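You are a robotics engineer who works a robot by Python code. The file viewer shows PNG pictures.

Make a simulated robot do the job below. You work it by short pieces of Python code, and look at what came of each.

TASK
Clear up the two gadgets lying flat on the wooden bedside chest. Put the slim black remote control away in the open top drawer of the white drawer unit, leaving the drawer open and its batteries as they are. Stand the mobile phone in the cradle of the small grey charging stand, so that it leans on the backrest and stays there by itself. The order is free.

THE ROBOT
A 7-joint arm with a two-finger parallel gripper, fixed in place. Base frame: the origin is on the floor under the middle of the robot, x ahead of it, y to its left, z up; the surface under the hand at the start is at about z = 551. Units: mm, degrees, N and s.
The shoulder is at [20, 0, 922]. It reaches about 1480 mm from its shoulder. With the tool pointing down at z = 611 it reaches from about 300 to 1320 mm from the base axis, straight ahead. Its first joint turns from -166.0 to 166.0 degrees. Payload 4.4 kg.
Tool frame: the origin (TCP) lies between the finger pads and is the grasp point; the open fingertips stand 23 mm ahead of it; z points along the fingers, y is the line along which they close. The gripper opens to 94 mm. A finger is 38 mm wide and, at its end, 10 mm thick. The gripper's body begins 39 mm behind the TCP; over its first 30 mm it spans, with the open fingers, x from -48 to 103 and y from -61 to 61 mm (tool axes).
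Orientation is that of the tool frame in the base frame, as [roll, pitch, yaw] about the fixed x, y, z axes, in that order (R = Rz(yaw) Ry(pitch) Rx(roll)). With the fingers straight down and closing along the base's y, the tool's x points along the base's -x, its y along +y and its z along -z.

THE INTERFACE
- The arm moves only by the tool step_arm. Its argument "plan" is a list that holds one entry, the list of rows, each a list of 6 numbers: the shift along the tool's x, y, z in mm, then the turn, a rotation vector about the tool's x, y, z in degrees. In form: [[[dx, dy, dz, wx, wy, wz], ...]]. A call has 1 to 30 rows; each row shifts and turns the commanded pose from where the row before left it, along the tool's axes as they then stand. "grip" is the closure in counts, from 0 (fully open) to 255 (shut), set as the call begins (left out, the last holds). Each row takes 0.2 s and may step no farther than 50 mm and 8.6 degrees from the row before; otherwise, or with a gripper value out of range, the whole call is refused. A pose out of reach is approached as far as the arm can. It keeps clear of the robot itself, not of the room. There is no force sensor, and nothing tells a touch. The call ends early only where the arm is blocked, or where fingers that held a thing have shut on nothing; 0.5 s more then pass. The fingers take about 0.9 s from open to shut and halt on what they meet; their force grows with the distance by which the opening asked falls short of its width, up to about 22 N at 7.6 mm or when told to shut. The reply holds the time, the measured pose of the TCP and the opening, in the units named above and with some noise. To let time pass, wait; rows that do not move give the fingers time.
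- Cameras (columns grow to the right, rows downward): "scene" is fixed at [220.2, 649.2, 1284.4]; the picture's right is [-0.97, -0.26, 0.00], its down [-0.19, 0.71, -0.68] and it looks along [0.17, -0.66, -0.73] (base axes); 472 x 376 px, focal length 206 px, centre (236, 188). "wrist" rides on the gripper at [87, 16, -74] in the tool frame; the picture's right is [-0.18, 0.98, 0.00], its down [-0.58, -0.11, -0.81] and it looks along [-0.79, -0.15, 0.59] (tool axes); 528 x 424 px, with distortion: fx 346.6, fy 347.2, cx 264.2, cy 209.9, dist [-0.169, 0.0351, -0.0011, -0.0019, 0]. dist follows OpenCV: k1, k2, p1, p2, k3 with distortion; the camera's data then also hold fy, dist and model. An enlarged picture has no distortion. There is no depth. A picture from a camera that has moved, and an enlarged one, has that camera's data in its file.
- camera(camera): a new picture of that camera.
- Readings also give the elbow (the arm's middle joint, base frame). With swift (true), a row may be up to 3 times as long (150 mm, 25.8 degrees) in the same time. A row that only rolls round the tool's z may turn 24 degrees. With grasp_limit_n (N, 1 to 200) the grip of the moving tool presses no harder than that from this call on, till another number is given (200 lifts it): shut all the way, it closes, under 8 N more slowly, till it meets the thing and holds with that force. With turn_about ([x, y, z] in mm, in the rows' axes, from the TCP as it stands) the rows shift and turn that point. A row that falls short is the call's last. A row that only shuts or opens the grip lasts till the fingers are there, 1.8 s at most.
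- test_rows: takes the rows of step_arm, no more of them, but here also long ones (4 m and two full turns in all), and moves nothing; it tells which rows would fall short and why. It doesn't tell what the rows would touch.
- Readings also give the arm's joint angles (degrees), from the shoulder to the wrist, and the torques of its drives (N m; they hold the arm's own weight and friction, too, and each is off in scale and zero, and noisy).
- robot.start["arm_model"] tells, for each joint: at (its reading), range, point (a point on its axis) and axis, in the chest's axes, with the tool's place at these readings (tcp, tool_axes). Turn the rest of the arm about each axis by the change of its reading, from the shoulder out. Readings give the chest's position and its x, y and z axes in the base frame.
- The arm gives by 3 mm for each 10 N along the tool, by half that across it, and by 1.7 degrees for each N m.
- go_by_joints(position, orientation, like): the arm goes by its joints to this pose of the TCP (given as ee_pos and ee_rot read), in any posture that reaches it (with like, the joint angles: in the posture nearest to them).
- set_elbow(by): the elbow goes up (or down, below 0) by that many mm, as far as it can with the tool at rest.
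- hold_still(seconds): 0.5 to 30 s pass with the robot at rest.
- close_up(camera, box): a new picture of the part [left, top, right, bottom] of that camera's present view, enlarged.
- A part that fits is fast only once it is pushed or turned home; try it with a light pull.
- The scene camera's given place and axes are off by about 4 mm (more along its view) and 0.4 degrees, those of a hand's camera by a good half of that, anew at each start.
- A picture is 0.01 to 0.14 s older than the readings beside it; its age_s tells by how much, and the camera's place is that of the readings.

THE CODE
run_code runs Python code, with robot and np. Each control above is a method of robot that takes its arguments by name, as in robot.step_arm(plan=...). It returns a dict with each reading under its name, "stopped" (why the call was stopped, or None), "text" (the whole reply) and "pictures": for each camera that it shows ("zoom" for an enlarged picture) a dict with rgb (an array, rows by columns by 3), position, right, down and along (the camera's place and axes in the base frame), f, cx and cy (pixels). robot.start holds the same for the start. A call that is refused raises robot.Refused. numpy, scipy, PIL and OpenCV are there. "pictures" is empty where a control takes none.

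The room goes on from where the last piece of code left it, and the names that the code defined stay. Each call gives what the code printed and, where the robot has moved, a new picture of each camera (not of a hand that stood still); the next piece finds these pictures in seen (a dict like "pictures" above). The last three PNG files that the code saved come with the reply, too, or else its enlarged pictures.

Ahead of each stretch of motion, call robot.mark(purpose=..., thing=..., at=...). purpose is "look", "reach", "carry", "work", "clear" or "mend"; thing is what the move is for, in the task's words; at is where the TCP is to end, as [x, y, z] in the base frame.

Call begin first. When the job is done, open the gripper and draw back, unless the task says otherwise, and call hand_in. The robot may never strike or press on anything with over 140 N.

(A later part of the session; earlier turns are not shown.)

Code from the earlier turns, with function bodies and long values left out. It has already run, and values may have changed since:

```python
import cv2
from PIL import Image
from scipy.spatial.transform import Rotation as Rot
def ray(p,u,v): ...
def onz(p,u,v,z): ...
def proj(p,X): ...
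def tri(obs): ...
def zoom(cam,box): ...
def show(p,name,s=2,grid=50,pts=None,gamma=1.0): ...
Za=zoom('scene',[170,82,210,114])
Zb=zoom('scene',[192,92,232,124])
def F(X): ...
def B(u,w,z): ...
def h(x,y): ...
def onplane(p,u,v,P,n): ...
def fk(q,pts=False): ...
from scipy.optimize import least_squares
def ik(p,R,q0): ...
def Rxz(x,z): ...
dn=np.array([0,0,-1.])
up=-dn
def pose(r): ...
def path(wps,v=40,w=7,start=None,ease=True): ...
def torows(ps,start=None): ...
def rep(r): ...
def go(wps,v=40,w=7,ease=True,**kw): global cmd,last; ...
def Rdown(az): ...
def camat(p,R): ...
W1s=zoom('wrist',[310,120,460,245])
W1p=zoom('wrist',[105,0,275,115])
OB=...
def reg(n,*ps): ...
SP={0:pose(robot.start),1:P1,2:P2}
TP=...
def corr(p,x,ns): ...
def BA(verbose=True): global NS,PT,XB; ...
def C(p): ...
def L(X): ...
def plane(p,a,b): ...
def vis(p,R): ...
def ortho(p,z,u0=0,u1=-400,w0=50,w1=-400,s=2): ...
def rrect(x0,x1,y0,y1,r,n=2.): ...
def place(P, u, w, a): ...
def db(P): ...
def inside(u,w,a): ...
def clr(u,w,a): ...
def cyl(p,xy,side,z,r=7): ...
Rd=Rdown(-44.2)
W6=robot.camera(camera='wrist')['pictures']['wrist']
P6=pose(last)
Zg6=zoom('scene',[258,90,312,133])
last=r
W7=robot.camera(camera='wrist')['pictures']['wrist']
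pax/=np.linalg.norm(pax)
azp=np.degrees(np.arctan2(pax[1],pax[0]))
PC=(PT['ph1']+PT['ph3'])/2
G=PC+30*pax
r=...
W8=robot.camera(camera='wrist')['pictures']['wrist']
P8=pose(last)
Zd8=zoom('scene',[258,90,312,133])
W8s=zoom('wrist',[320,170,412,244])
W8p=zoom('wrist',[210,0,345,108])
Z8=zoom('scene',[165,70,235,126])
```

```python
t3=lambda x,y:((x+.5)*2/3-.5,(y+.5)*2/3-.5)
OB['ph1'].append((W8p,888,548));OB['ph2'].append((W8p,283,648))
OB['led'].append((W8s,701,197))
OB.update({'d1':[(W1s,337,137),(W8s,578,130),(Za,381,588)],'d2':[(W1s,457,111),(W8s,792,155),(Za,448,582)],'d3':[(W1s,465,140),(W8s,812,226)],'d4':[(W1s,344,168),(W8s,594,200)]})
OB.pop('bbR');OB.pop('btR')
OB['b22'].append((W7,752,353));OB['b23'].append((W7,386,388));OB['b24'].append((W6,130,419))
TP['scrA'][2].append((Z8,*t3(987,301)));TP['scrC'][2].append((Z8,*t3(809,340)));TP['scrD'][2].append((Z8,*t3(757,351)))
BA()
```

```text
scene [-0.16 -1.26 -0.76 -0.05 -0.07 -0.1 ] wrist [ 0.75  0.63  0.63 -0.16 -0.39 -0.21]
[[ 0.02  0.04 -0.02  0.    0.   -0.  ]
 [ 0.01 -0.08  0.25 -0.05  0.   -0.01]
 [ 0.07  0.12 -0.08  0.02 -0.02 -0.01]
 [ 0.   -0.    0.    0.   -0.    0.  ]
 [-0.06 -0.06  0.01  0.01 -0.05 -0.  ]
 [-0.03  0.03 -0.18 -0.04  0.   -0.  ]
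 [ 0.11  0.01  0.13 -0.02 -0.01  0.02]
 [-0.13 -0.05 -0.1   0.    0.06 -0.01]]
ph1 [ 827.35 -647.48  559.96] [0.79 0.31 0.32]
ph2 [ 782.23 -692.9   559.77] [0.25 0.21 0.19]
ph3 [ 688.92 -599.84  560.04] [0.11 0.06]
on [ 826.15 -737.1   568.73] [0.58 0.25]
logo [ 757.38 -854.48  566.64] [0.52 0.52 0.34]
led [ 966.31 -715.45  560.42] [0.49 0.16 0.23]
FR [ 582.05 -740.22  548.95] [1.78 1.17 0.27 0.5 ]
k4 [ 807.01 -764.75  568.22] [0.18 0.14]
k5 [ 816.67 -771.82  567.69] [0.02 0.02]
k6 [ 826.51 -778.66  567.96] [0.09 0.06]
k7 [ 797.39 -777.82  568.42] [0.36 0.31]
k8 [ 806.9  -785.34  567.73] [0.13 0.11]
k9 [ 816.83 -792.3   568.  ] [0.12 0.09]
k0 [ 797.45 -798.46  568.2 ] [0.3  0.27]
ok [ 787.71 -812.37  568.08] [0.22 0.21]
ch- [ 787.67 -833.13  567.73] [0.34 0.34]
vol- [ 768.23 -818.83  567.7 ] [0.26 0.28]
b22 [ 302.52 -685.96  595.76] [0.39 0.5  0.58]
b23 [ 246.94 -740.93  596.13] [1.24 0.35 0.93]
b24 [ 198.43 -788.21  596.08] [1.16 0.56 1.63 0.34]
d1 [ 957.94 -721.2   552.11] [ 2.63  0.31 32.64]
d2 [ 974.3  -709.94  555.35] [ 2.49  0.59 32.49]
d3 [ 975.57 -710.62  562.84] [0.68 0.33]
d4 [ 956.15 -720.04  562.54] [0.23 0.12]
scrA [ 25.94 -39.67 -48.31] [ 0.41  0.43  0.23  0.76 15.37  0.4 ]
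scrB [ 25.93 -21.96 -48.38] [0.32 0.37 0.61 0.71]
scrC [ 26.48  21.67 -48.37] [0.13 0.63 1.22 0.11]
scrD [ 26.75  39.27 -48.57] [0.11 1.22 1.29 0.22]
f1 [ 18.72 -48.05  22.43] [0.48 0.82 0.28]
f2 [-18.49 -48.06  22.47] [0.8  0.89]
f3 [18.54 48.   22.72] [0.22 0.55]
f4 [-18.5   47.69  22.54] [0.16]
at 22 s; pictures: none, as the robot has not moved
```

```python
OB['d1'][2]=(Za,448,582);OB['d2'][2]=(Za,381,588);TP['scrA'][2].pop(4)
BA(False)
for k in ('ph1','ph2','ph3','led','d1','d2','d3','d4','FR'):print(k,PT[k])
def sil(p,xy,c,R,hs,r):
    o,d=ray(C(p),*h(*xy));o=R.T@(o-c);d=R.T@d;t=-o@d+np.arange(-90,90,.25)
    q=np.abs(o+t[:,None]*d)-(np.array(hs)-r);return np.min(np.linalg.norm(np.maximum(q,0),axis=1)+np.minimum(q.max(1),0))-r
base_o=[(W8s,(400,108)),(W8s,(860,164)),(W8s,(240,180)),(W8s,(90,457)),(W8s,(120,647)),(W8s,(280,662)),(W8s,(935,447)),
 (W1s,(260,155)),(W1s,(540,93)),(W1s,(198,260)),(W1s,(232,420)),(W1s,(275,459)),
 (Za,(330,591)),(Za,(500,579)),(Za,(288,500)),(Za,(532,480)),(Za,(510,437))]
lip_o=[(W8s,(420,318)),(W8s,(900,372)),(W8s,(345,285)),(W1s,(280,252)),(W1s,(530,198)),(W1s,(226,238)),(Za,(400,513)),(Za,(299,532)),(Za,(514,520))]
lip_f=[(W8s,(420,213)),(W8s,(890,267)),(W1s,(280,201)),(W1s,(530,146))]
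back_o=[(W8s,(302,450)),(W8s,(311,790)),(W8s,(903,500)),(W8s,(921,740)),(W8s,(400,384)),(W8s,(850,432)),
 (W1s,(268,350)),(W1s,(346,750)),(W1s,(320,284)),(W1s,(520,242)),(W1s,(420,790)),(W1s,(660,748)),
 (Za,(300,168)),(Za,(420,159)),(Za,(263,210)),(Za,(298,420)),(Za,(454,200)),(Za,(487,420))]
def stand(x):
    ox,oy,az,zt,bw,bd,bh,l0,l1,lw,lh,b0,bz,ln,bl,bwid,bt=x
    a=np.radians(az);b=np.array([np.cos(a),np.sin(a),0]);s=np.cross(up,b);R=np.stack([b,s,up],1);O=np.array([ox,oy,0])
    l=np.radians(ln);e=b*np.sin(l)+up*np.cos(l);n=b*np.cos(l)-up*np.sin(l);R2=np.stack([n,s,e],1)
    return O,R,[(O+b*bd/2+up*(zt+bh)/2,R,[bd/2,bw/2,(bh-zt)/2],3.5),(O+b*(l0+l1)/2+up*(bh+lh)/2,R,[(l1-l0)/2,lw/2,(lh-bh)/2],2),(O+b*b0+up*bz+e*bl/2+n*bt/2,R2,[bt/2,bwid/2,bl/2],2)]
def fs(x):
    O,R,P=stand(x)
    r=[sil(p,xy,*P[0]) for p,xy in base_o]+[sil(p,xy,*P[1]) for p,xy in lip_o+lip_f]+[sil(p,xy,*P[2]) for p,xy in back_o]
    d=R.T@(PT['led']-O);return np.r_[r,d[0]+.6,d[1],(x[16]-7)*.1]
s=least_squares(fs,[966,-716,-65,550,80,85,564,4,11,66,572,30,566,14,105,62,7],diff_step=None,x_scale=1.)
XS=s.x;print(dict(zip('ox oy az zt bw bd bh l0 l1 lw lh b0 bz lean bl bwid bt'.split(),s.x.round(2))));print(s.fun)
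pax=PT['ph2']-PT['ph3'];pax[2]=0;pax/=np.linalg.norm(pax);azp=np.degrees(np.arctan2(pax[1],pax[0]));PC=(PT['ph1']+PT['ph3'])/2;print(azp,PC,np.linalg.norm(PT['ph2']-PT['ph3']),np.linalg.norm(PT['ph2']-PT['ph1']))
ph_o=[(W8p,(112,80)),(W8p,(235,550)),(W8p,(904,80)),(W8p,(913,480)),(W8p,(400,648)),(W8p,(800,582)),(W1p,(120,54)),(W1p,(600,62)),(W1p,(940,470)),(W1p,(300,372)),(W1p,(600,650)),(Zb,(500,678)),(Zb,(300,599))]
Rp=np.stack([pax,np.cross(up,pax),up],1)
for rr in (2,3,4):
    s=least_squares(lambda x:[sil(p,xy,np.r_[PC[:2],x[3]-x[2]/2],Rp,x[:3]/2,rr) for p,xy in ph_o],[136,68,10,559.5]);print(rr,s.x,s.fun)
```

```text
scene [ 0.04 -1.02 -0.21 -0.04 -0.09 -0.07] wrist [ 0.61  0.58  0.48 -0.17 -0.34 -0.2 ]
[[ 0.02  0.03  0.   -0.   -0.    0.  ]
 [ 0.   -0.06  0.25 -0.06  0.01 -0.02]
 [ 0.07  0.12 -0.08  0.02 -0.02 -0.01]
 [-0.    0.   -0.   -0.   -0.   -0.  ]
 [-0.03 -0.04 -0.07  0.01 -0.05  0.  ]
 [-0.09 -0.01 -0.07 -0.04 -0.    0.  ]
 [ 0.13  0.04  0.08 -0.01 -0.01  0.02]
 [-0.1  -0.07 -0.1  -0.    0.06 -0.01]]
ph1 [ 827.39 -647.34  560.1 ]
ph2 [ 782.29 -692.78  559.88]
ph3 [ 689.02 -599.73  560.14]
led [ 966.33 -715.21  560.69]
d1 [ 956.39 -719.91  553.98]
d2 [ 975.97 -710.69  554.02]
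d3 [ 975.63 -710.41  563.06]
d4 [ 956.23 -719.85  562.74]
FR [ 582.27 -740.04  549.01]
{'ox': np.float64(965.96), 'oy': np.float64(-715.91), 'az': np.float64(-65.11), 'zt': np.float64(551.93), 'bw': np.float64(78.85), 'bd': np.float64(78.9), 'bh': np.float64(565.4), 'l0': np.float64(0.12), 'l1': np.float64(6.69), 'lw': np.float64(67.58), 'lh': np.float64(574.59), 'b0': np.float64(23.8), 'bz': np.float64(564.99), 'lean': np.float64(13.39), 'bl': np.float64(122.05), 'bwid': np.float64(66.73), 'bt': np.float64(0.13)}
[ 0.29  0.27  0.28  0.27  0.07 -0.05  0.19  0.14 -0.03  0.11 -0.24  0.08
 -0.63 -0.17 -0.26 -0.25 -0.15 -0.04 -0.09  0.33 -0.13 -0.24 -0.21  0.44
 -0.2   0.11  0.09  0.21 -0.16 -0.12 -0.    0.02 -0.01 -0.03 -0.   -0.01
 -0.03 -0.04  0.03  0.02  0.02 -0.04 -0.04  0.01 -0.04  0.    0.04 -0.04
  0.12  0.62 -0.69]
-44.93119178464866 [ 758.2  -623.53  560.12] 131.75622866369713 64.02092484757755
2 [140.41  70.35   5.71 558.18] [-0.41 -0.13 -0.01 -0.03 -0.04 -0.05  0.19  0.24 -0.1   0.27  0.02 -0.21
  0.21]
3 [140.45  70.48   6.86 558.82] [-0.42 -0.15 -0.04 -0.07 -0.02 -0.03  0.19  0.29 -0.05  0.26  0.01 -0.28
  0.26]
4 [140.52  70.64   7.95 559.42] [-0.44 -0.16 -0.09 -0.11  0.01 -0.01  0.18  0.33 -0.01  0.25  0.   -0.34
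  0.31]
at 22 s; pictures: none, as the robot has not moved
```

```python
lo=np.full(17,-np.inf);lo[16]=4.5
s=least_squares(fs,[966,-716,-65,550,80,85,564,2,9,66,573,26,566,14,105,62,7],bounds=(lo,np.inf))
XS=s.x;print({k:float(v) for k,v in zip('ox oy az zt bw bd bh l0 l1 lw lh b0 bz lean bl bwid bt'.split(),s.x.round(2))});print(s.fun)
O,Rs_,PS=stand(XS)
import itertools
def wire(p,boxes,name,s=2,gamma=.6):
    a=cv2.resize((255*(p['rgb']/255.)**gamma).astype(np.uint8),None,fx=s,fy=s,interpolation=cv2.INTER_CUBIC)
    sg=np.array(list(itertools.product((-1,1),repeat=3)))
    for c,R,hs,*_ in boxes:
        q=(proj(C(p),c+(sg*hs)@R.T)+.5)*s-.5
        for i in range(8):
            for j in range(i):
                if np.abs(sg[i]-sg[j]).sum()==2:cv2.line(a,tuple(int(round(v)) for v in q[i]),tuple(int(round(v)) for v in q[j]),(255,0,255),1,cv2.LINE_AA)
    Image.fromarray(a).save(name)
wire(W8s,PS,'a.png');wire(W1s,PS,'b.png');wire(Za,PS,'c.png')
bk=Rs_[:,0];nS,sS,eS=PS[2][1].T
Rst=Rxz(-eS,nS);foot=O+bk*XS[11]+up*XS[12]
Tst=foot+eS*102-nS*26;print(Tst)
G=PC+30*pax;G[2]=575;Rg=Rdown(azp)
def Rt(az,pitch):
    a=np.radians(az);b=np.array([np.cos(a),np.sin(a),0]);t=np.radians(pitch);return Rxz(-b*np.cos(t)+dn*np.sin(t),dn*np.cos(t)+b*np.sin(t))
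for wps in ([(G+up*45,Rt(azp,4)),(np.array([840,-655,695.]),Rt(-43,45)),(np.array([900,-670,712.]),Rt(-53,72)),(Tst+eS*35-nS*20,Rst)],
            [(G+up*45,Rt(azp,4)),(np.array([850,-655,700.]),Rt(-56,45)),(Tst+eS*35-nS*20,Rst)]):
    q=ik(G,Rg,last['joint angles'])[0]
    for p,R in path(wps,30,7,start=(G,Rg)):
        q,e=ik(p,R,q);print(p.round(),q.round(),round(e,2))
    print()
```

```text
{'ox': 965.91, 'oy': -715.91, 'az': -65.0, 'zt': 551.94, 'bw': 78.93, 'bd': 79.08, 'bh': 565.26, 'l0': 0.28, 'l1': 6.56, 'lw': 67.55, 'lh': 574.72, 'b0': 20.2, 'bz': 569.68, 'lean': 15.49, 'bl': 99.67, 'bwid': 58.86, 'bt': 9.54}
[ 0.32  0.24  0.23  0.3   0.06 -0.04  0.25  0.17 -0.07  0.05 -0.19  0.05
 -0.65 -0.14 -0.32 -0.21 -0.12 -0.07 -0.06  0.35 -0.15 -0.2  -0.23  0.39
 -0.16  0.08  0.13  0.18 -0.12 -0.14 -0.05  0.35  0.31 -0.21 -0.01  0.14
  0.23 -0.19 -0.07 -0.08  0.21 -0.76  0.19  0.34 -0.22  0.07 -0.07 -0.2
  0.14  0.67  0.25]
[ 975.38 -736.2   674.91]
[ 779. -645.  585.] [40. 46. 23. 73. -0. 37.  5.] 0.0
[ 779. -645.  604.] [40. 45. 23. 74. -0. 36.  5.] 0.0
[ 781. -645.  633.] [40. 42. 24. 76. -1. 31.  6.] 0.0
[ 789. -646.  652.] [40. 39. 25. 78. -2. 24.  7.] 0.0
[ 799. -648.  665.] [39. 38. 26. 79. -5. 17.  9.] 0.0
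[ 810. -650.  675.] [ 39.  36.  28.  79. -11.  10.  15.] 0.0
[ 821. -652.  684.] [ 39.  28.  44.  68. -25.   6.  29.] 0.01
[ 833. -654.  691.] [ 38.  18.  67.  50. -35.   5.  39.] 0.01
[ 845. -656.  698.] [ 38.  12.  86.  30. -43.   6.  47.] 0.0
[ 856. -658.  702.] [ 37.  11.  95.  18. -79.   6.  83.] 0.02
[ 867. -661.  706.] [  36.   12.   95.   18. -122.   11.  127.] 0.01
[ 880. -664.  709.] [  36.   14.   95.   15. -132.   17.  139.] 0.0
[ 903. -671.  712.] [  34.   18.   92.   14. -129.   24.  138.] 0.0
[ 928. -688.  713.] [  34.   24.   86.   15. -123.   28.  134.] 0.0
[ 950. -707.  714.] [  33.   29.   80.   15. -118.   31.  130.] 0.0
[ 964. -721.  714.] [  33.   32.   76.   15. -115.   33.  128.] 0.0
[ 971. -727.  714.] [  33.   34.   73.   15. -113.   34.  126.] 0.0

[ 779. -645.  585.] [40. 46. 23. 73. -0. 37.  5.] 0.0
[ 779. -645.  604.] [40. 45. 23. 74. -0. 36.  5.] 0.0
[ 781. -645.  633.] [40. 42. 24. 76. -1. 31.  6.] 0.0
[ 789. -646.  653.] [40. 39. 25. 78. -5. 25. 11.] 0.0
[ 799. -647.  668.] [ 39.  37.  27.  78. -12.  18.  20.] 0.0
[ 810. -649.  679.] [ 38.  34.  33.  75. -26.  14.  36.] 0.0
[ 823. -650.  688.] [ 38.  26.  49.  64. -42.  13.  54.] 0.0
[ 837. -653.  695.] [ 37.  19.  65.  50. -56.  14.  69.] 0.0
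[ 853. -656.  701.] [ 36.  15.  78.  36. -67.  16.  81.] 0.0
[ 874. -664.  706.] [ 35.  15.  87.  22. -76.  19.  90.] 0.0
[ 898. -679.  709.] [ 34.  19.  91.  11. -84.  22.  98.] 0.0
[ 923. -694.  712.] [ 34.  24.  91.   3. -90.  25. 103.] 0.0
[ 947. -711.  713.] [ 33.  29.  87.   2. -99.  28. 112.] 0.0
[ 963. -722.  714.] [  33.   33.   83.    2. -104.   31.  116.] 0.0
[ 971. -727.  714.] [  33.   35.   81.    2. -106.   32.  118.] 0.0
at 22 s; pictures: a.png, b.png, c.png
```

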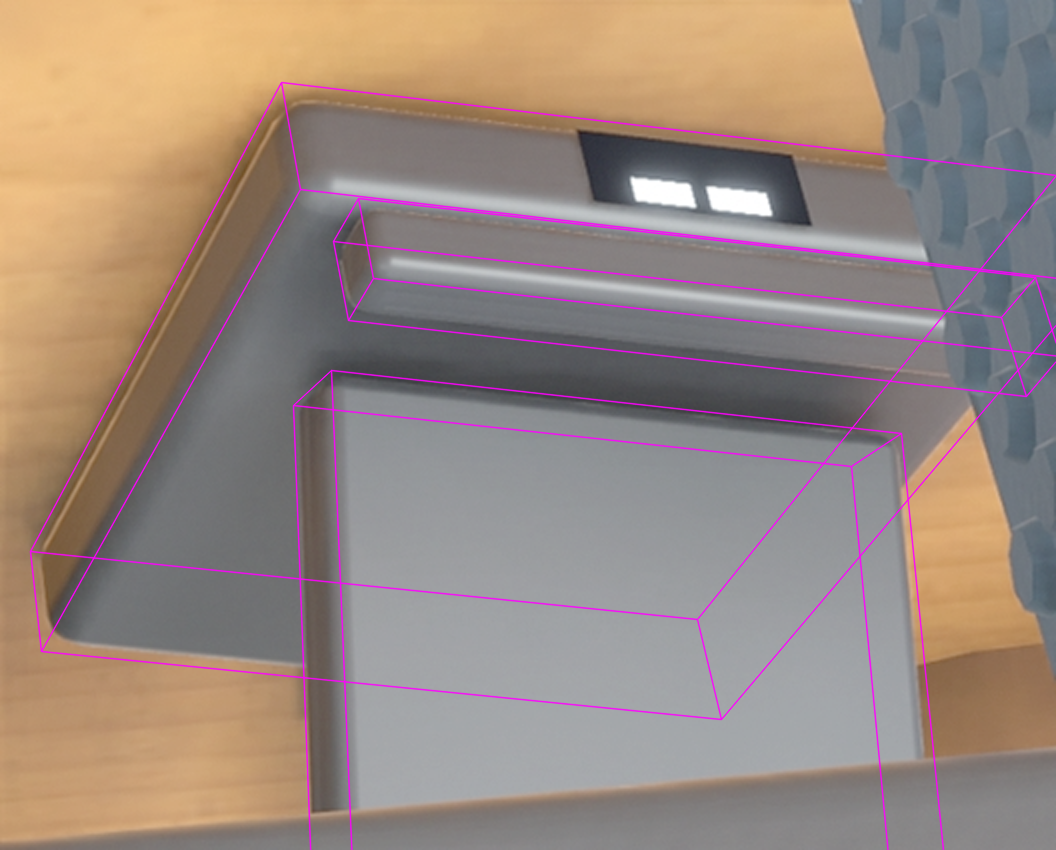

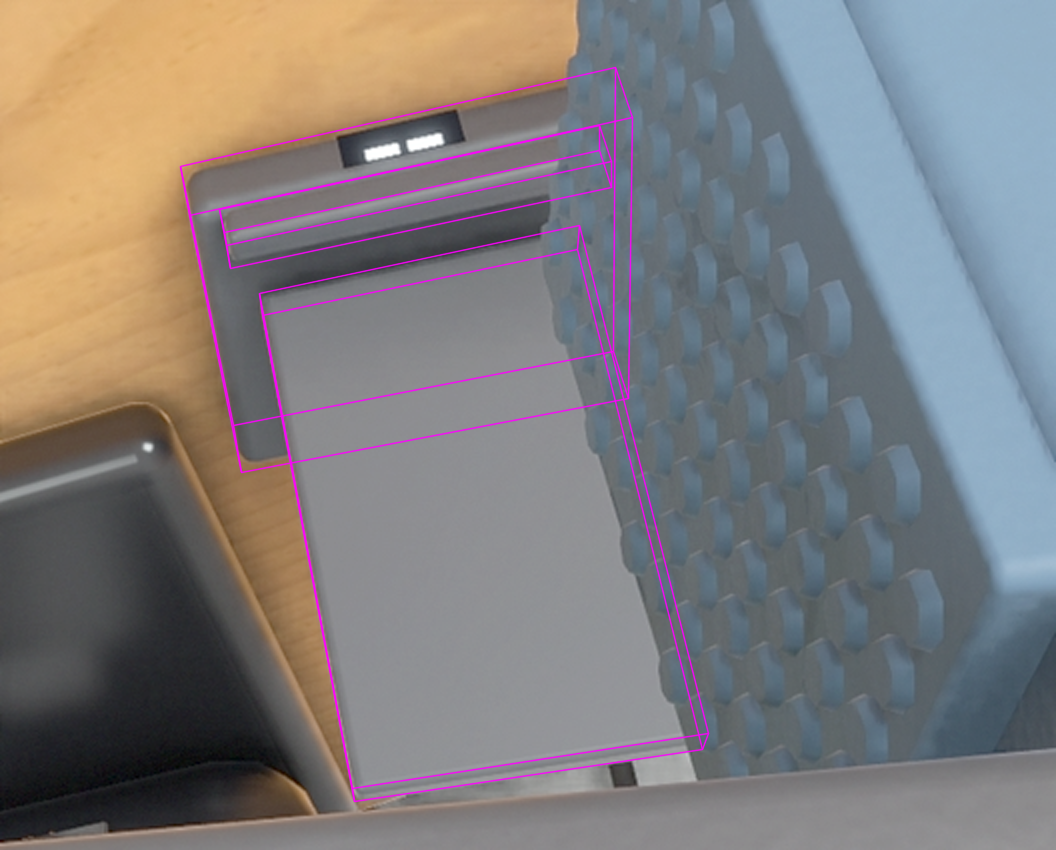

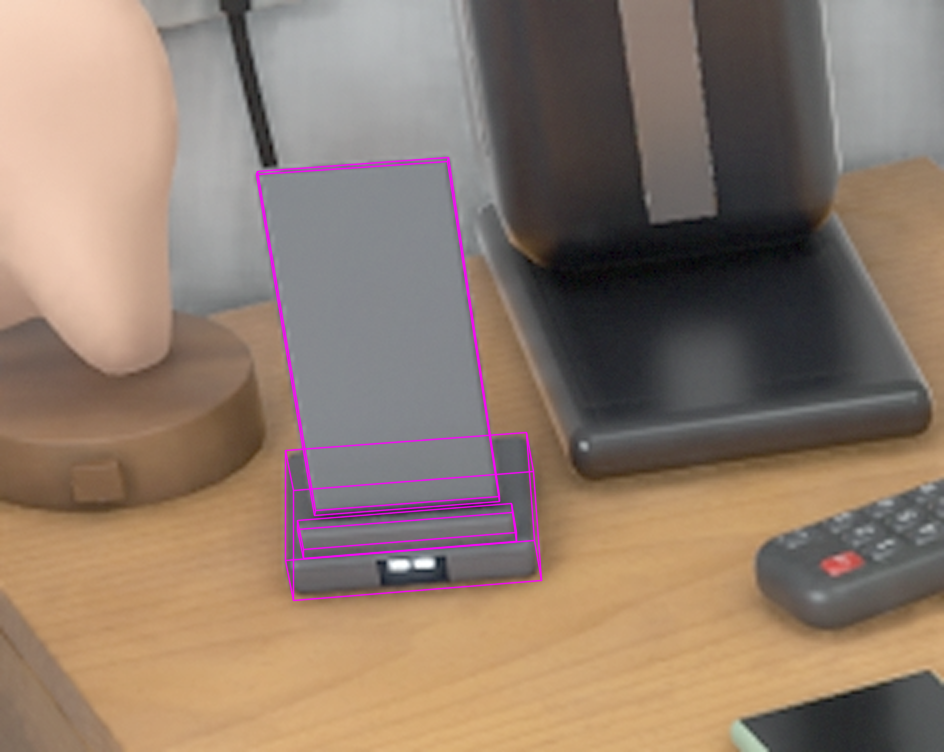

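```python
G=PC+27*pax;G[2]=574.3;Rg=Rdown(azp)
robot.mark(purpose='reach',thing='mobile phone',at=G.tolist())
ps=path([(G+up*45-pax*2,Rg),(G+up*3,Rg)],28,5)+[(G+up*.8,Rg),(G,Rg)]
last=robot.step_arm(plan=[torows(ps)],grip=20);cmd=ps[-1];rep(last)
W9=robot.camera(camera='wrist')['pictures']['wrist'];P9=pose(last)
Z9=zoom('scene',[194,98,226,124]);show(Z9,'a.png',gamma=0.8,grid=0)
```

```text
t 23.5 pos [ 776.2 -644.1  574.7] F [204.73  74.62 574.7 ] err [-1.12 -1.5   0.4 ] [ 0.   -0.   -0.17] grip 86.7 stopped None
  q [40.4, 46.7, 23.6, 73.0, 0.1, 36.8, 4.5] tau [0.79, -70.98, -42.33, -19.86, -0.84, -0.26, 0.62]
at 24 s; pictures: scene, wrist, a.png
```

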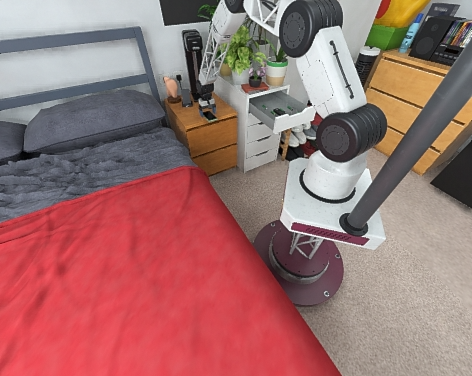

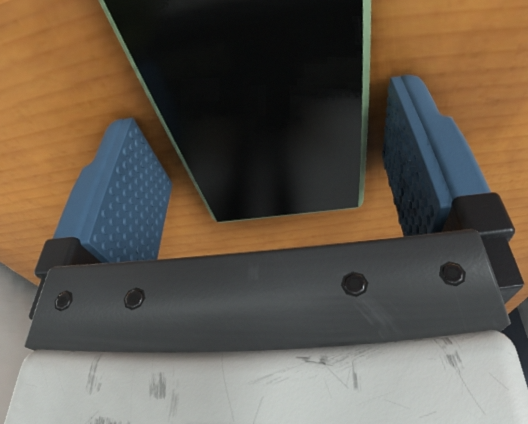

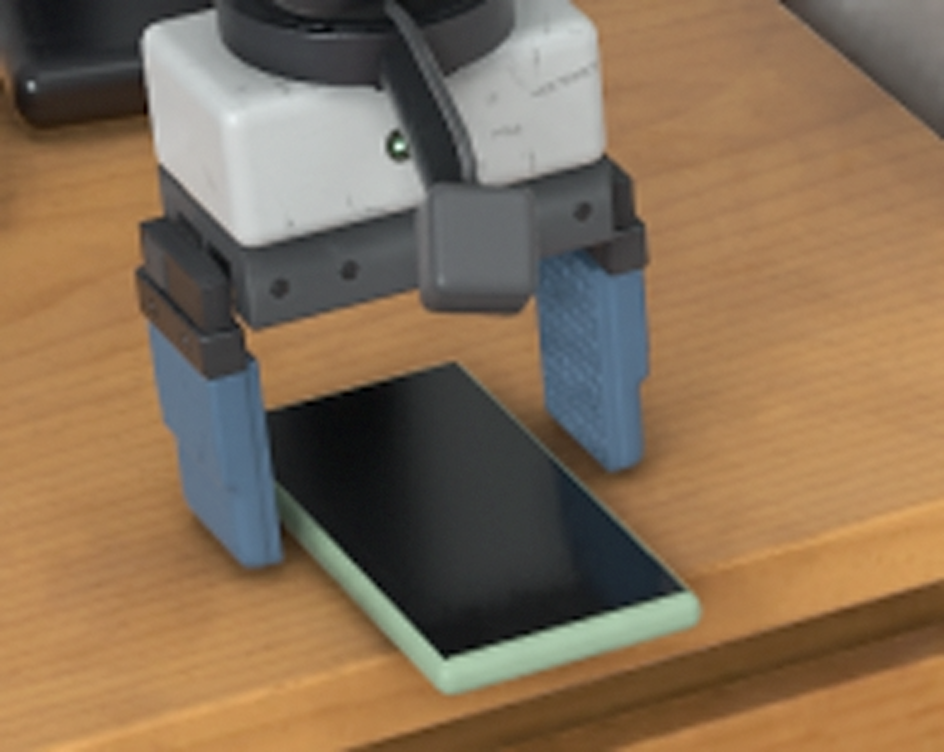

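```python
W9p=zoom('wrist',[190,110,390,270]);show(W9p,'c.png',gamma=0.6,grid=0);reg(8,W9,W9p,Z9);SP[8]=P9
last=robot.step_arm(plan=[[[0]*6]],grip=255);rep(last)
W10=robot.camera(camera='wrist')['pictures']['wrist'];P10=pose(last)
W10p=zoom('wrist',[190,110,390,270]);show(W10p,'b.png',gamma=0.6,grid=0)
Z10=zoom('scene',[194,98,226,124]);show(Z10,'a.png',gamma=0.8,grid=0)
foot=O+bk*XS[11]+up*XS[12];foot0=foot-eS*(XS[12]-XS[6])/eS[2]
Tst=foot0+eS*97-nS*24.5;print(Tst)
wps=[(G+up*45,Rt(azp,4)),(np.array([850,-655,695.]),Rt(-54,45)),(Tst+eS*30-nS*14,Rst),(Tst,Rst)]
print(robot.test_rows(plan=[torows(path(wps,30,6))])['text'])
```

```text
t 24.7 pos [ 776.4 -645.1  574.8] F [204.17  75.47 574.8 ] err [-0.92 -2.5   0.5 ] [ 0.07 -0.07 -0.17] grip 69.7 stopped None
  q [40.4, 46.7, 23.6, 72.9, 0.1, 36.8, 4.5] tau [0.21, -69.09, -41.32, -19.25, -1.19, -0.59, 0.62]
[ 974.91 -735.2   665.28]
every row is in reach
at 25 s; pictures: scene, wrist, c.png, b.png, a.png
```

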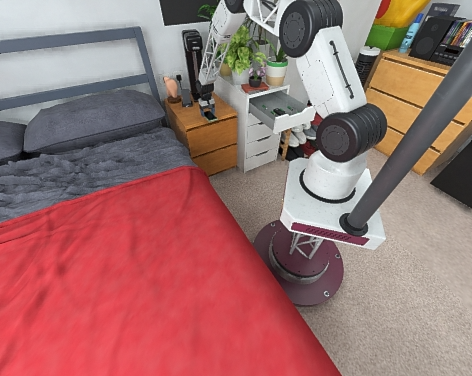

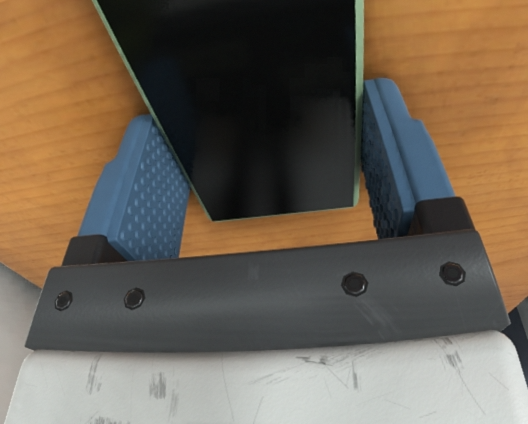

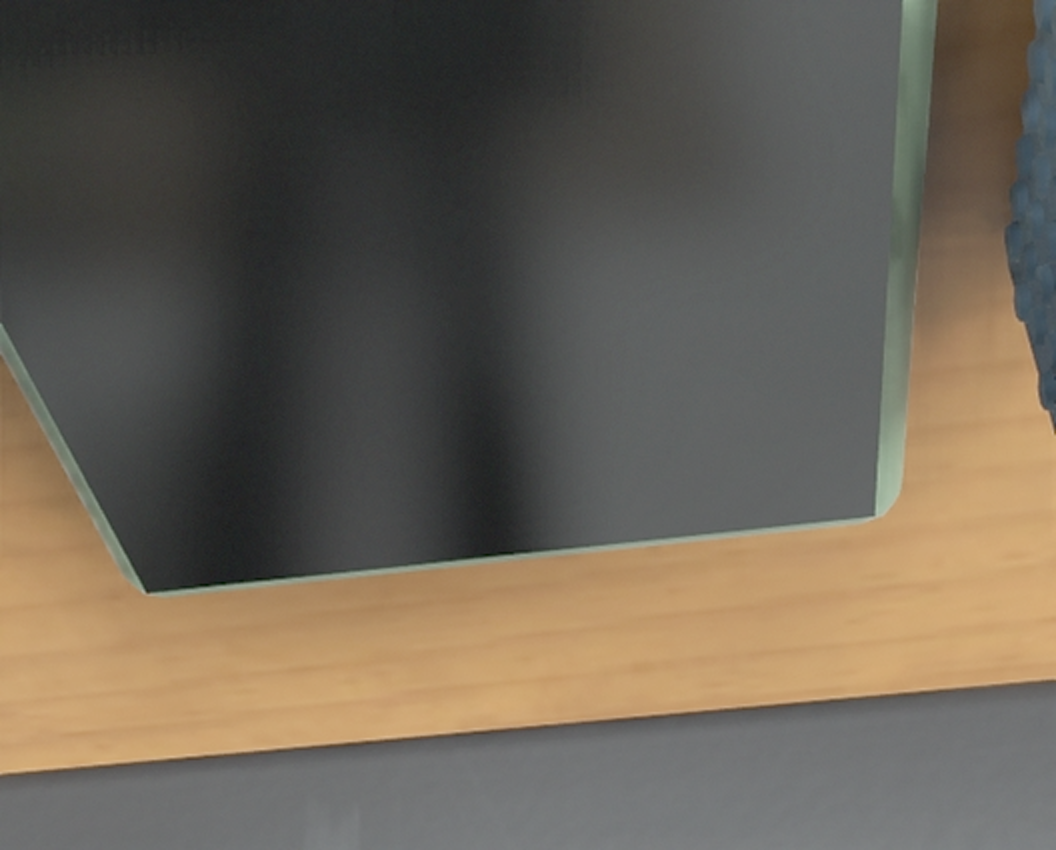

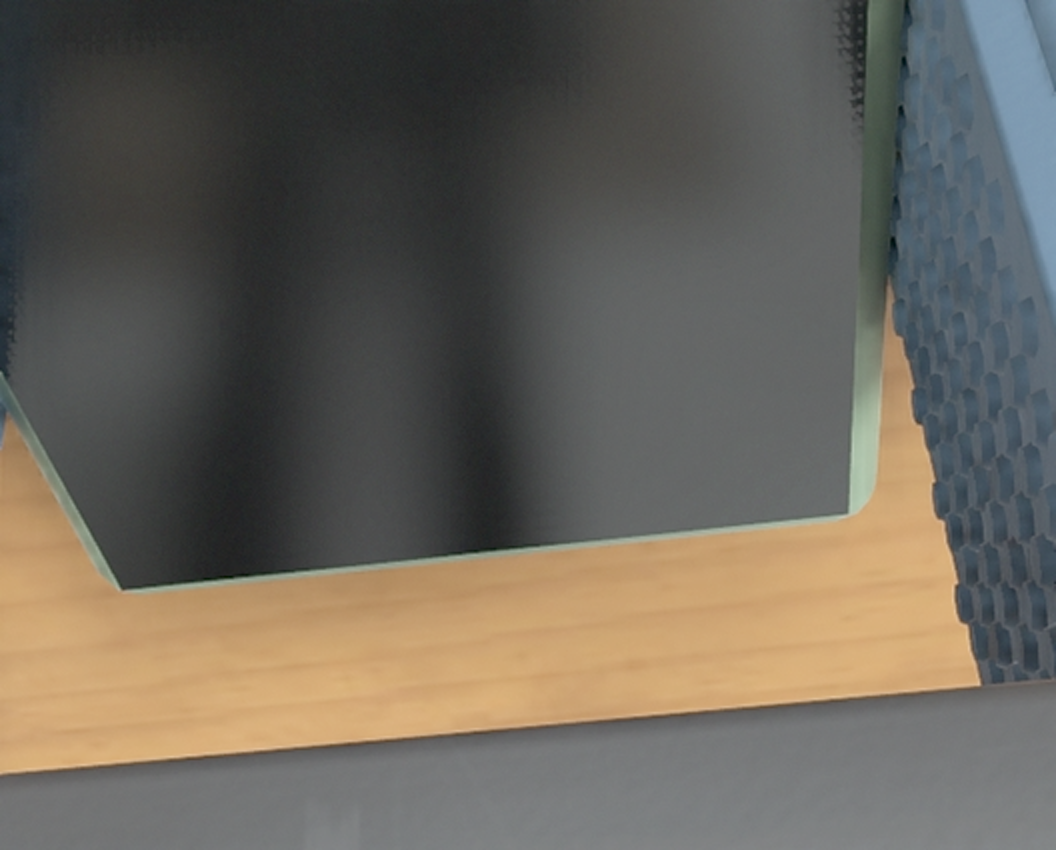

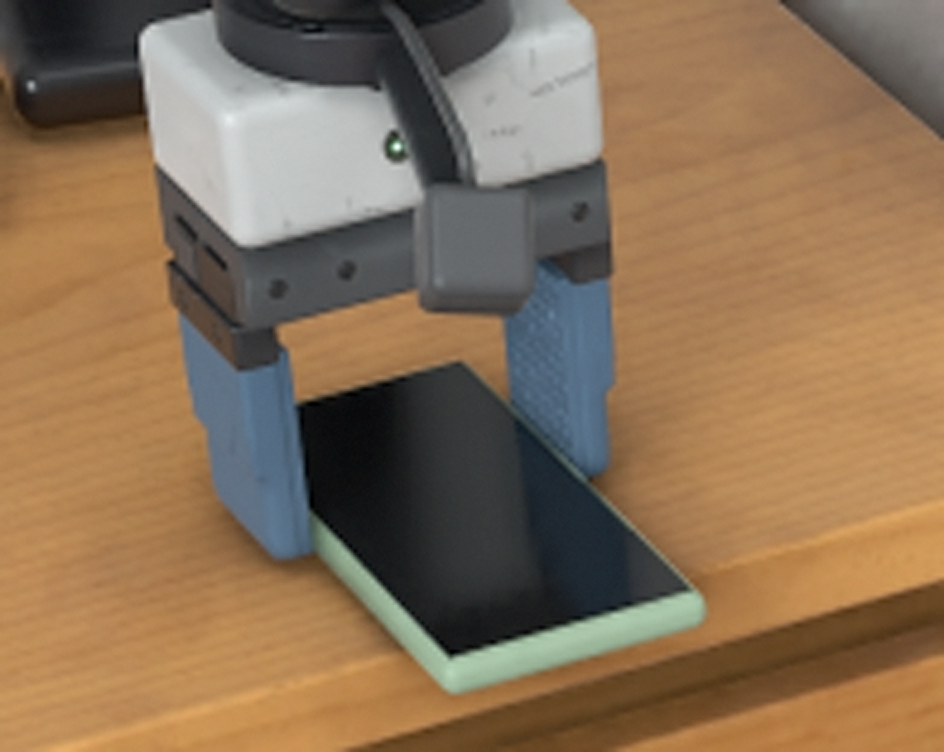

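```python
OB['ph1'].append((W9p,875,516));OB['ph2'].append((W9p,146,592))
TP['scrA'][2].append((Z9,583,211));TP['scrC'][2].append((Z9,349,269));TP['scrD'][2].append((Z9,280,287))
BA(False)
s=least_squares(fs,XS,bounds=(lo,np.inf));XS=s.x;print(XS)
for k in ('ph1','ph2','ph3','led'):print(k,PT[k],P9[1].T@(PT[k]-P9[0]))
O,Rs_,PS=stand(XS);bk=Rs_[:,0];nS,sS,eS=PS[2][1].T;Rst=Rxz(-eS,nS)
foot=O+bk*XS[11]+up*XS[12];foot0=foot-eS*(XS[12]-XS[6])/eS[2]
Tst=foot0+eS*97.5-nS*25;print(Tst)
robot.mark(purpose='carry',thing='mobile phone',at=Tst.tolist())
r=go([(G+up*45,Rt(azp,4)),(np.array([850,-655,695.]),Rt(-54,45)),(Tst+eS*32-nS*16,Rst)],v=28,w=6)
W11=robot.camera(camera='wrist')['pictures']['wrist'];P11=pose(last)
W11p=zoom('wrist',[190,110,390,270]);show(W11p,'b.png',gamma=0.6,grid=0)
Z11=zoom('scene',[160,66,220,114]);show(Z11,'a.png',gamma=0.7,grid=0)
```

```text
scene [ 1.22 -0.88 -0.76 -0.05 -0.14 -0.07] wrist [ 0.4   0.61  0.37 -0.12 -0.29 -0.17]
[[ 0.04  0.06 -0.02 -0.   -0.    0.  ]
 [ 0.02 -0.04  0.27 -0.1   0.01 -0.01]
 [ 0.13  0.14 -0.1   0.03 -0.03 -0.01]
 [ 0.    0.    0.   -0.   -0.   -0.  ]
 [-0.06 -0.05 -0.07 -0.   -0.04  0.  ]
 [-0.07  0.   -0.11 -0.03 -0.    0.01]
 [ 0.14  0.06  0.05 -0.   -0.01  0.03]
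 [ 0.1  -0.1  -0.12 -0.01  0.01 -0.01]
 [-0.36 -0.06  0.12  0.04  0.05 -0.02]]
[ 966.19 -715.57  -65.01  552.08   78.96   79.07  565.39    0.36    6.61
   67.61  574.83   20.18  569.89   15.81   99.56   58.93    9.45]
ph1 [ 827.48 -646.99  560.62] [-38.25  34.28  14.08]
ph2 [ 782.6  -692.3   560.27] [-38.66 -29.49  14.43]
ph3 [ 689.15 -599.67  560.  ] [ 92.92 -30.29  14.7 ]
led [ 966.55 -714.85  560.91] [-184.48   84.89   13.79]
[ 975.24 -734.98  666.01]
t 28.7 pos [ 972.3 -728.6  702.3] F [285.72 272.2  702.3 ] err [-0.11  0.33  1.14] [-0.09  0.17 -0.07] grip 69.7 stopped None
  q [33.1, 35.0, 72.8, 15.3, -113.0, 33.6, 126.5] tau [1.21, -69.18, -48.56, -31.88, -1.72, 0.42, 0.69]
at 29 s; pictures: scene, wrist, b.png, a.png
```

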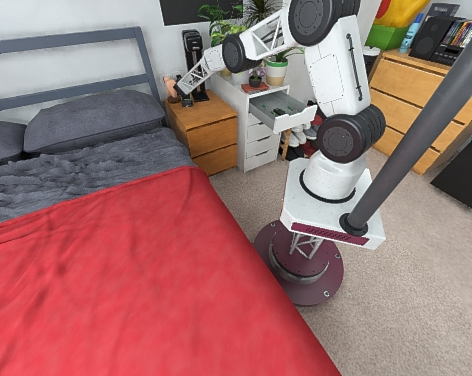

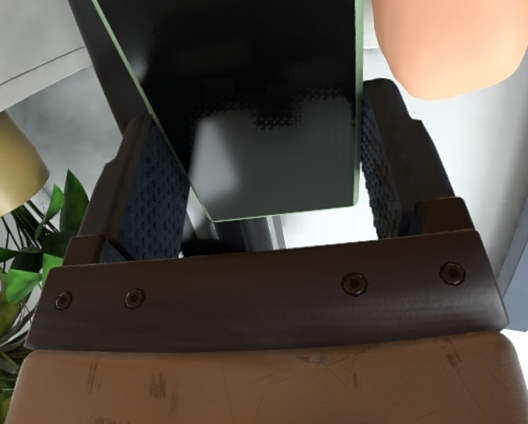

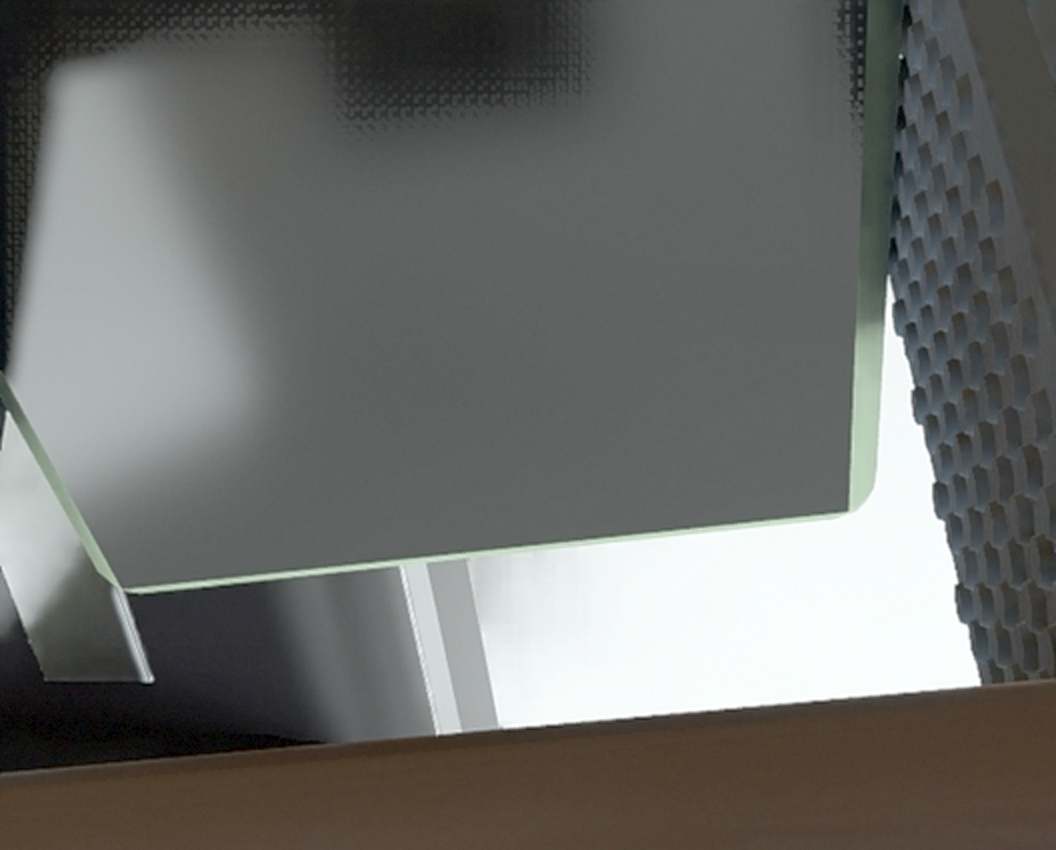

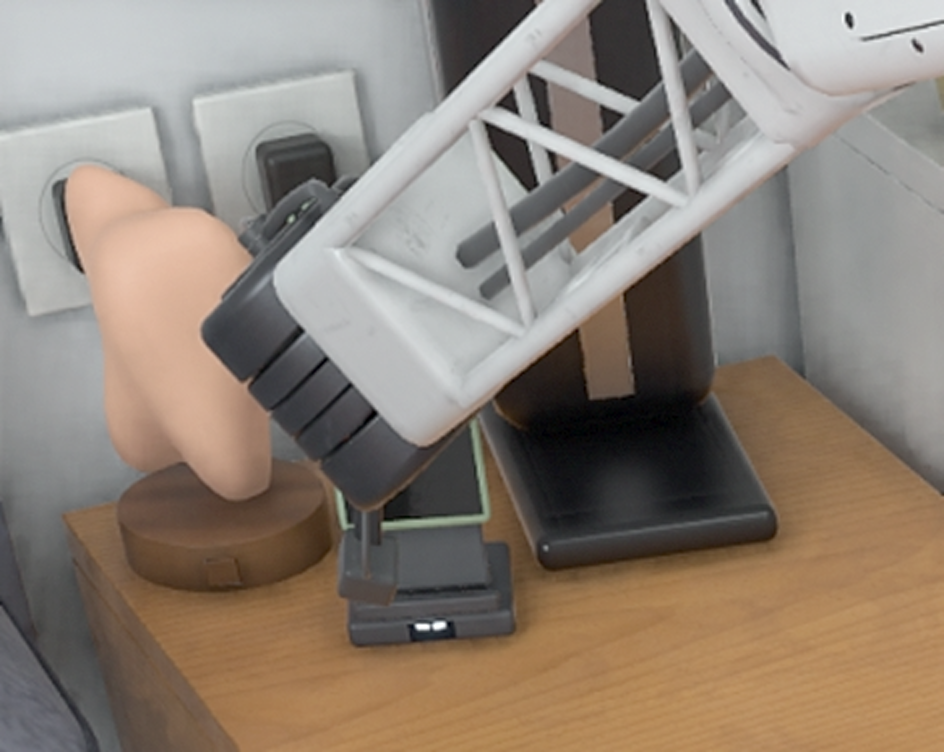

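```python
def phonebox(P):
    p,R=P;return (p+R@np.array([27.3,0,18.8]),R,[70,35,4.5])
Z11b=zoom('scene',[177,94,197,110]);wire(Z11b,[phonebox(P11)],'a.png')
def rel(P):
    p,R=P
    for nm,x in [('bottom back',[97.3,0,23.3]),('bottom front',[97.3,0,14.3]),('grip back',[0,0,23.3])]:
        X=p+R@np.array(x);print(nm,'n,s,e',PS[2][1].T@(X-foot0),'b,s,z',Rs_.T@(X-O))
rel(P11)
```

```text
bottom back n,s,e [-18.33  -0.29  33.21] b,s,z [ 10.32  -0.29 602.33]
bottom front n,s,e [-27.33  -0.27  33.21] b,s,z [  1.66  -0.27 604.78]
grip back n,s,e [-18.34  -0.01 130.51] b,s,z [ 36.81  -0.01 695.96]
at 29 s; pictures: a.png
```

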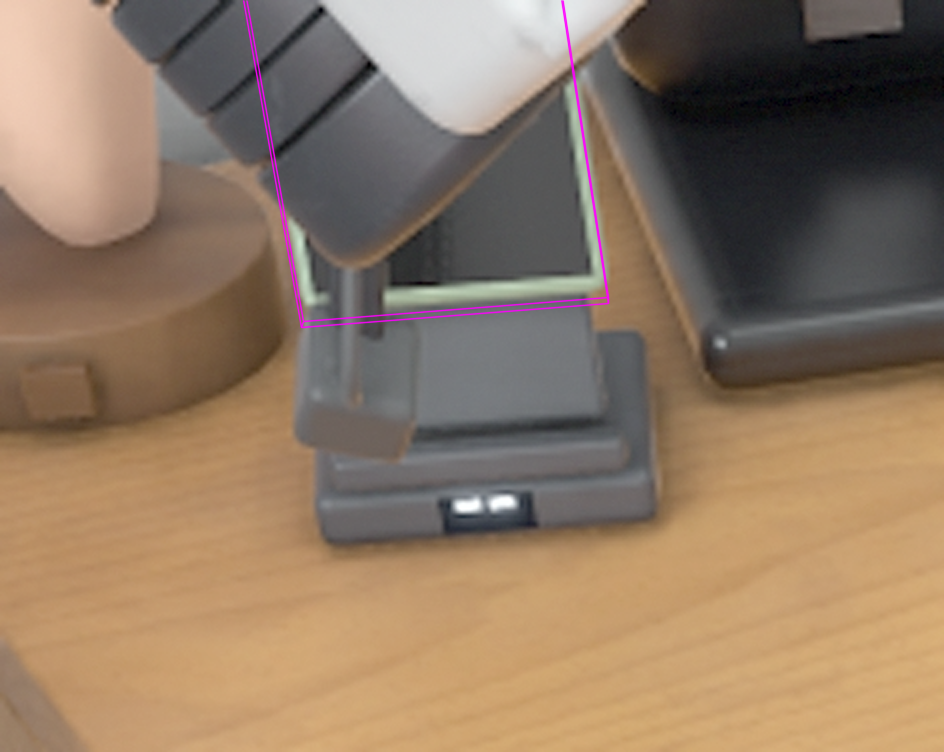

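```python
def at(n,e,tilt=0):
    R=Rot.from_rotvec(sS*np.radians(tilt)).as_matrix()@Rst
    return (foot0+nS*n+eS*e-R@np.array([97.3,0,23.3]),R)
print(at(-2,0,0)[0],at(-2,0,.6)[0])
robot.mark(purpose='carry',thing='mobile phone',at=at(-1.7,-2.2,.6)[0].tolist())
r=go([at(-2.2,18),at(-1.7,8),at(-1.7,-2.2,.6)],v=7,w=3)
W12=robot.camera(camera='wrist')['pictures']['wrist'];P12=pose(last);rel(P12)
W12p=zoom('wrist',[190,110,390,270]);show(W12p,'b.png',gamma=0.6,grid=0)
Z12=zoom('scene',[177,94,197,110]);show(Z12,'a.png',gamma=0.6,grid=0);wire(Z12,[phonebox(P12)]+PS[:2],'c.png')
```

```text
[ 975.09 -734.67  665.9 ] [ 975.53 -735.62  665.85]
t 30.7 pos [ 974.8 -735.5  665. ] F [282.68 278.87 665.  ] err [-0.6  -0.16  1.35] [-0.16  0.08  0.03] grip 69.7 stopped None
  q [33.4, 39.1, 68.8, 17.2, -115.4, 34.0, 129.5] tau [-0.27, -71.49, -47.26, -32.62, -1.62, 0.53, 0.74]
bottom back n,s,e [-1.98 -0.86 -0.89] b,s,z [ 16.76  -0.86 565.07]
bottom front n,s,e [-10.98  -0.86  -0.81] b,s,z [  8.12  -0.86 567.6 ]
grip back n,s,e [-1.15 -0.62 96.41] b,s,z [ 44.07  -0.62 658.46]
at 31 s; pictures: scene, wrist, b.png, a.png, c.png
```

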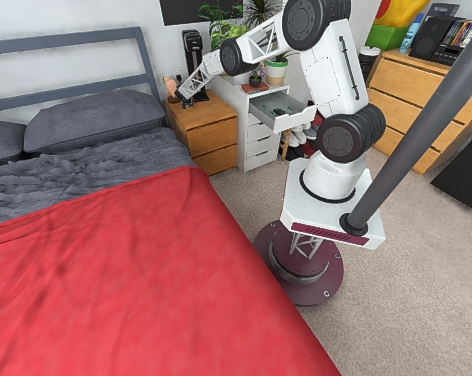

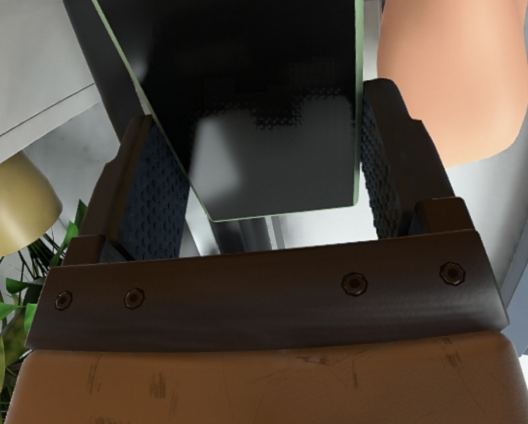

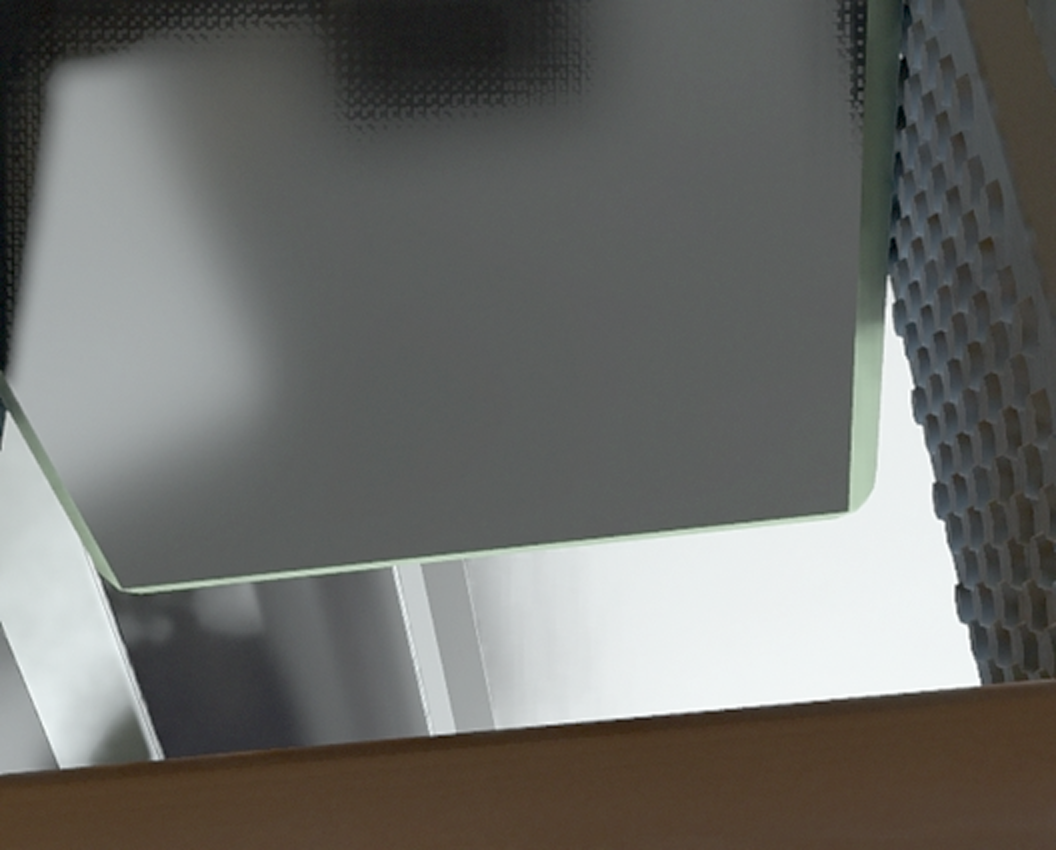

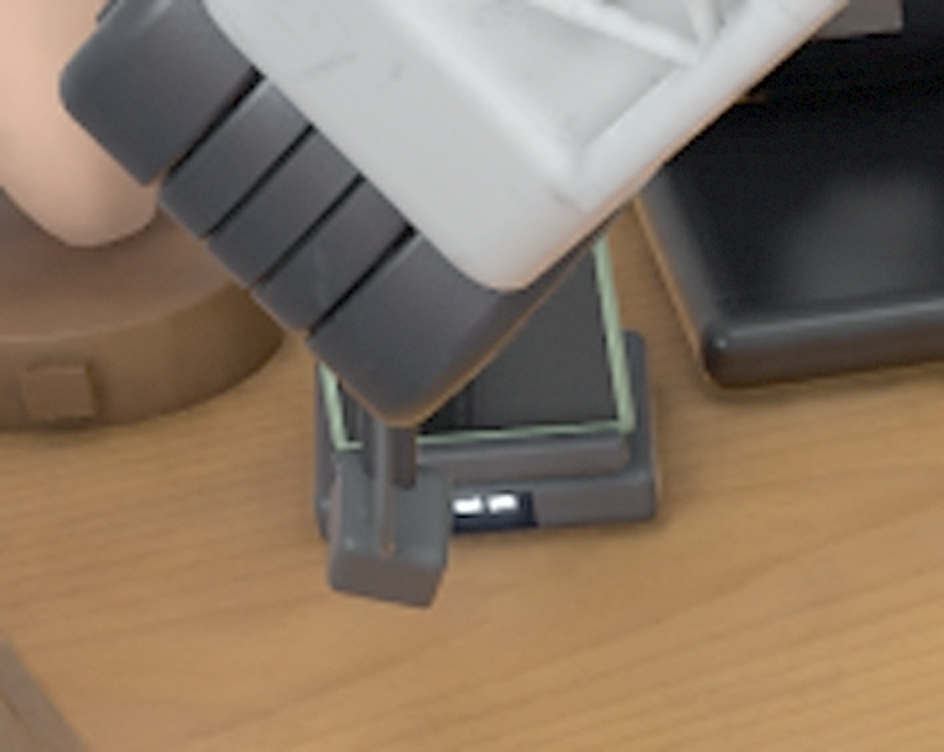

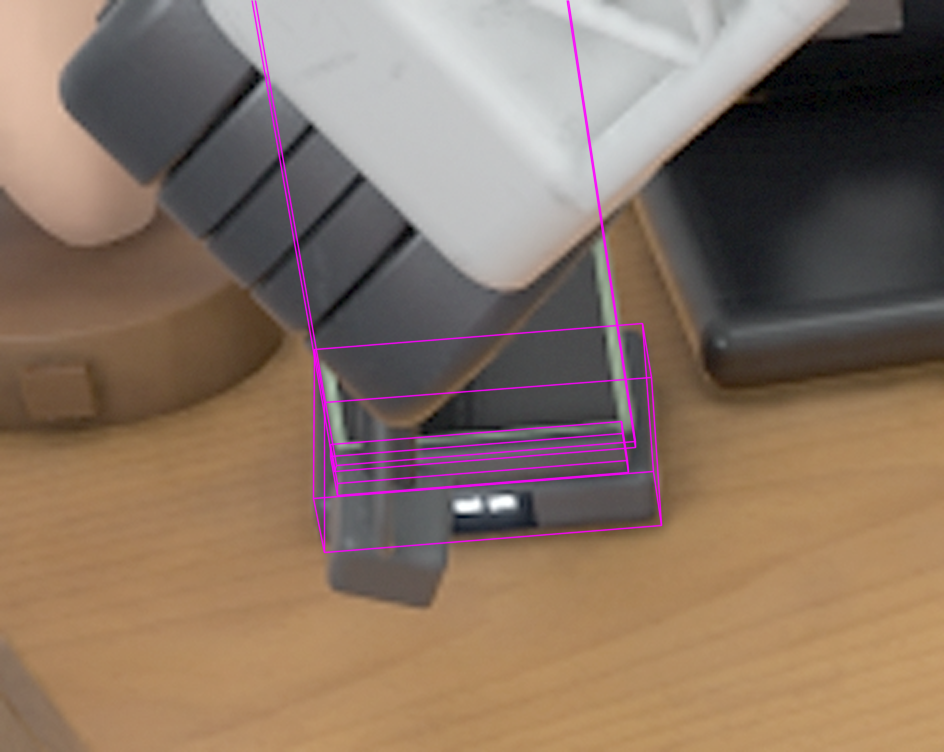

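```python
r=go([(cmd[0]-up*1.8,cmd[1])],v=7,w=3)
end=cmd[0]-nS*150+up*45
robot.mark(purpose='clear',thing='mobile phone',at=end.tolist())
last=robot.step_arm(plan=[[[0]*6]],grip=0);rep(last)
W13p=zoom('wrist',[190,110,390,270]);show(W13p,'b.png',gamma=0.6,grid=0)
Z13=zoom('scene',[177,94,197,110]);show(Z13,'a.png',gamma=0.6,grid=0)
```

```text
t 31.1 pos [ 974.6 -736.4  662.2] F [281.9  279.38 662.2 ] err [-0.8  -1.06  0.35] [-0.07  0.12 -0.17] grip 69.7 stopped None
  q [33.4, 39.3, 68.8, 17.1, -115.4, 34.0, 129.6] tau [2.52, -71.71, -49.2, -31.43, -1.59, 0.48, 0.46]
t 31.9 pos [ 974.7 -736.4  662.5] F [281.98 279.45 662.5 ] err [-0.7  -1.06  0.65] [-0.06  0.1  -0.08] grip 93.6 stopped None
  q [33.4, 39.2, 68.8, 17.1, -115.4, 34.0, 129.6] tau [1.12, -70.16, -44.18, -29.68, -1.5, 0.49, 0.58]
at 32 s; pictures: scene, wrist, b.png, a.png
```

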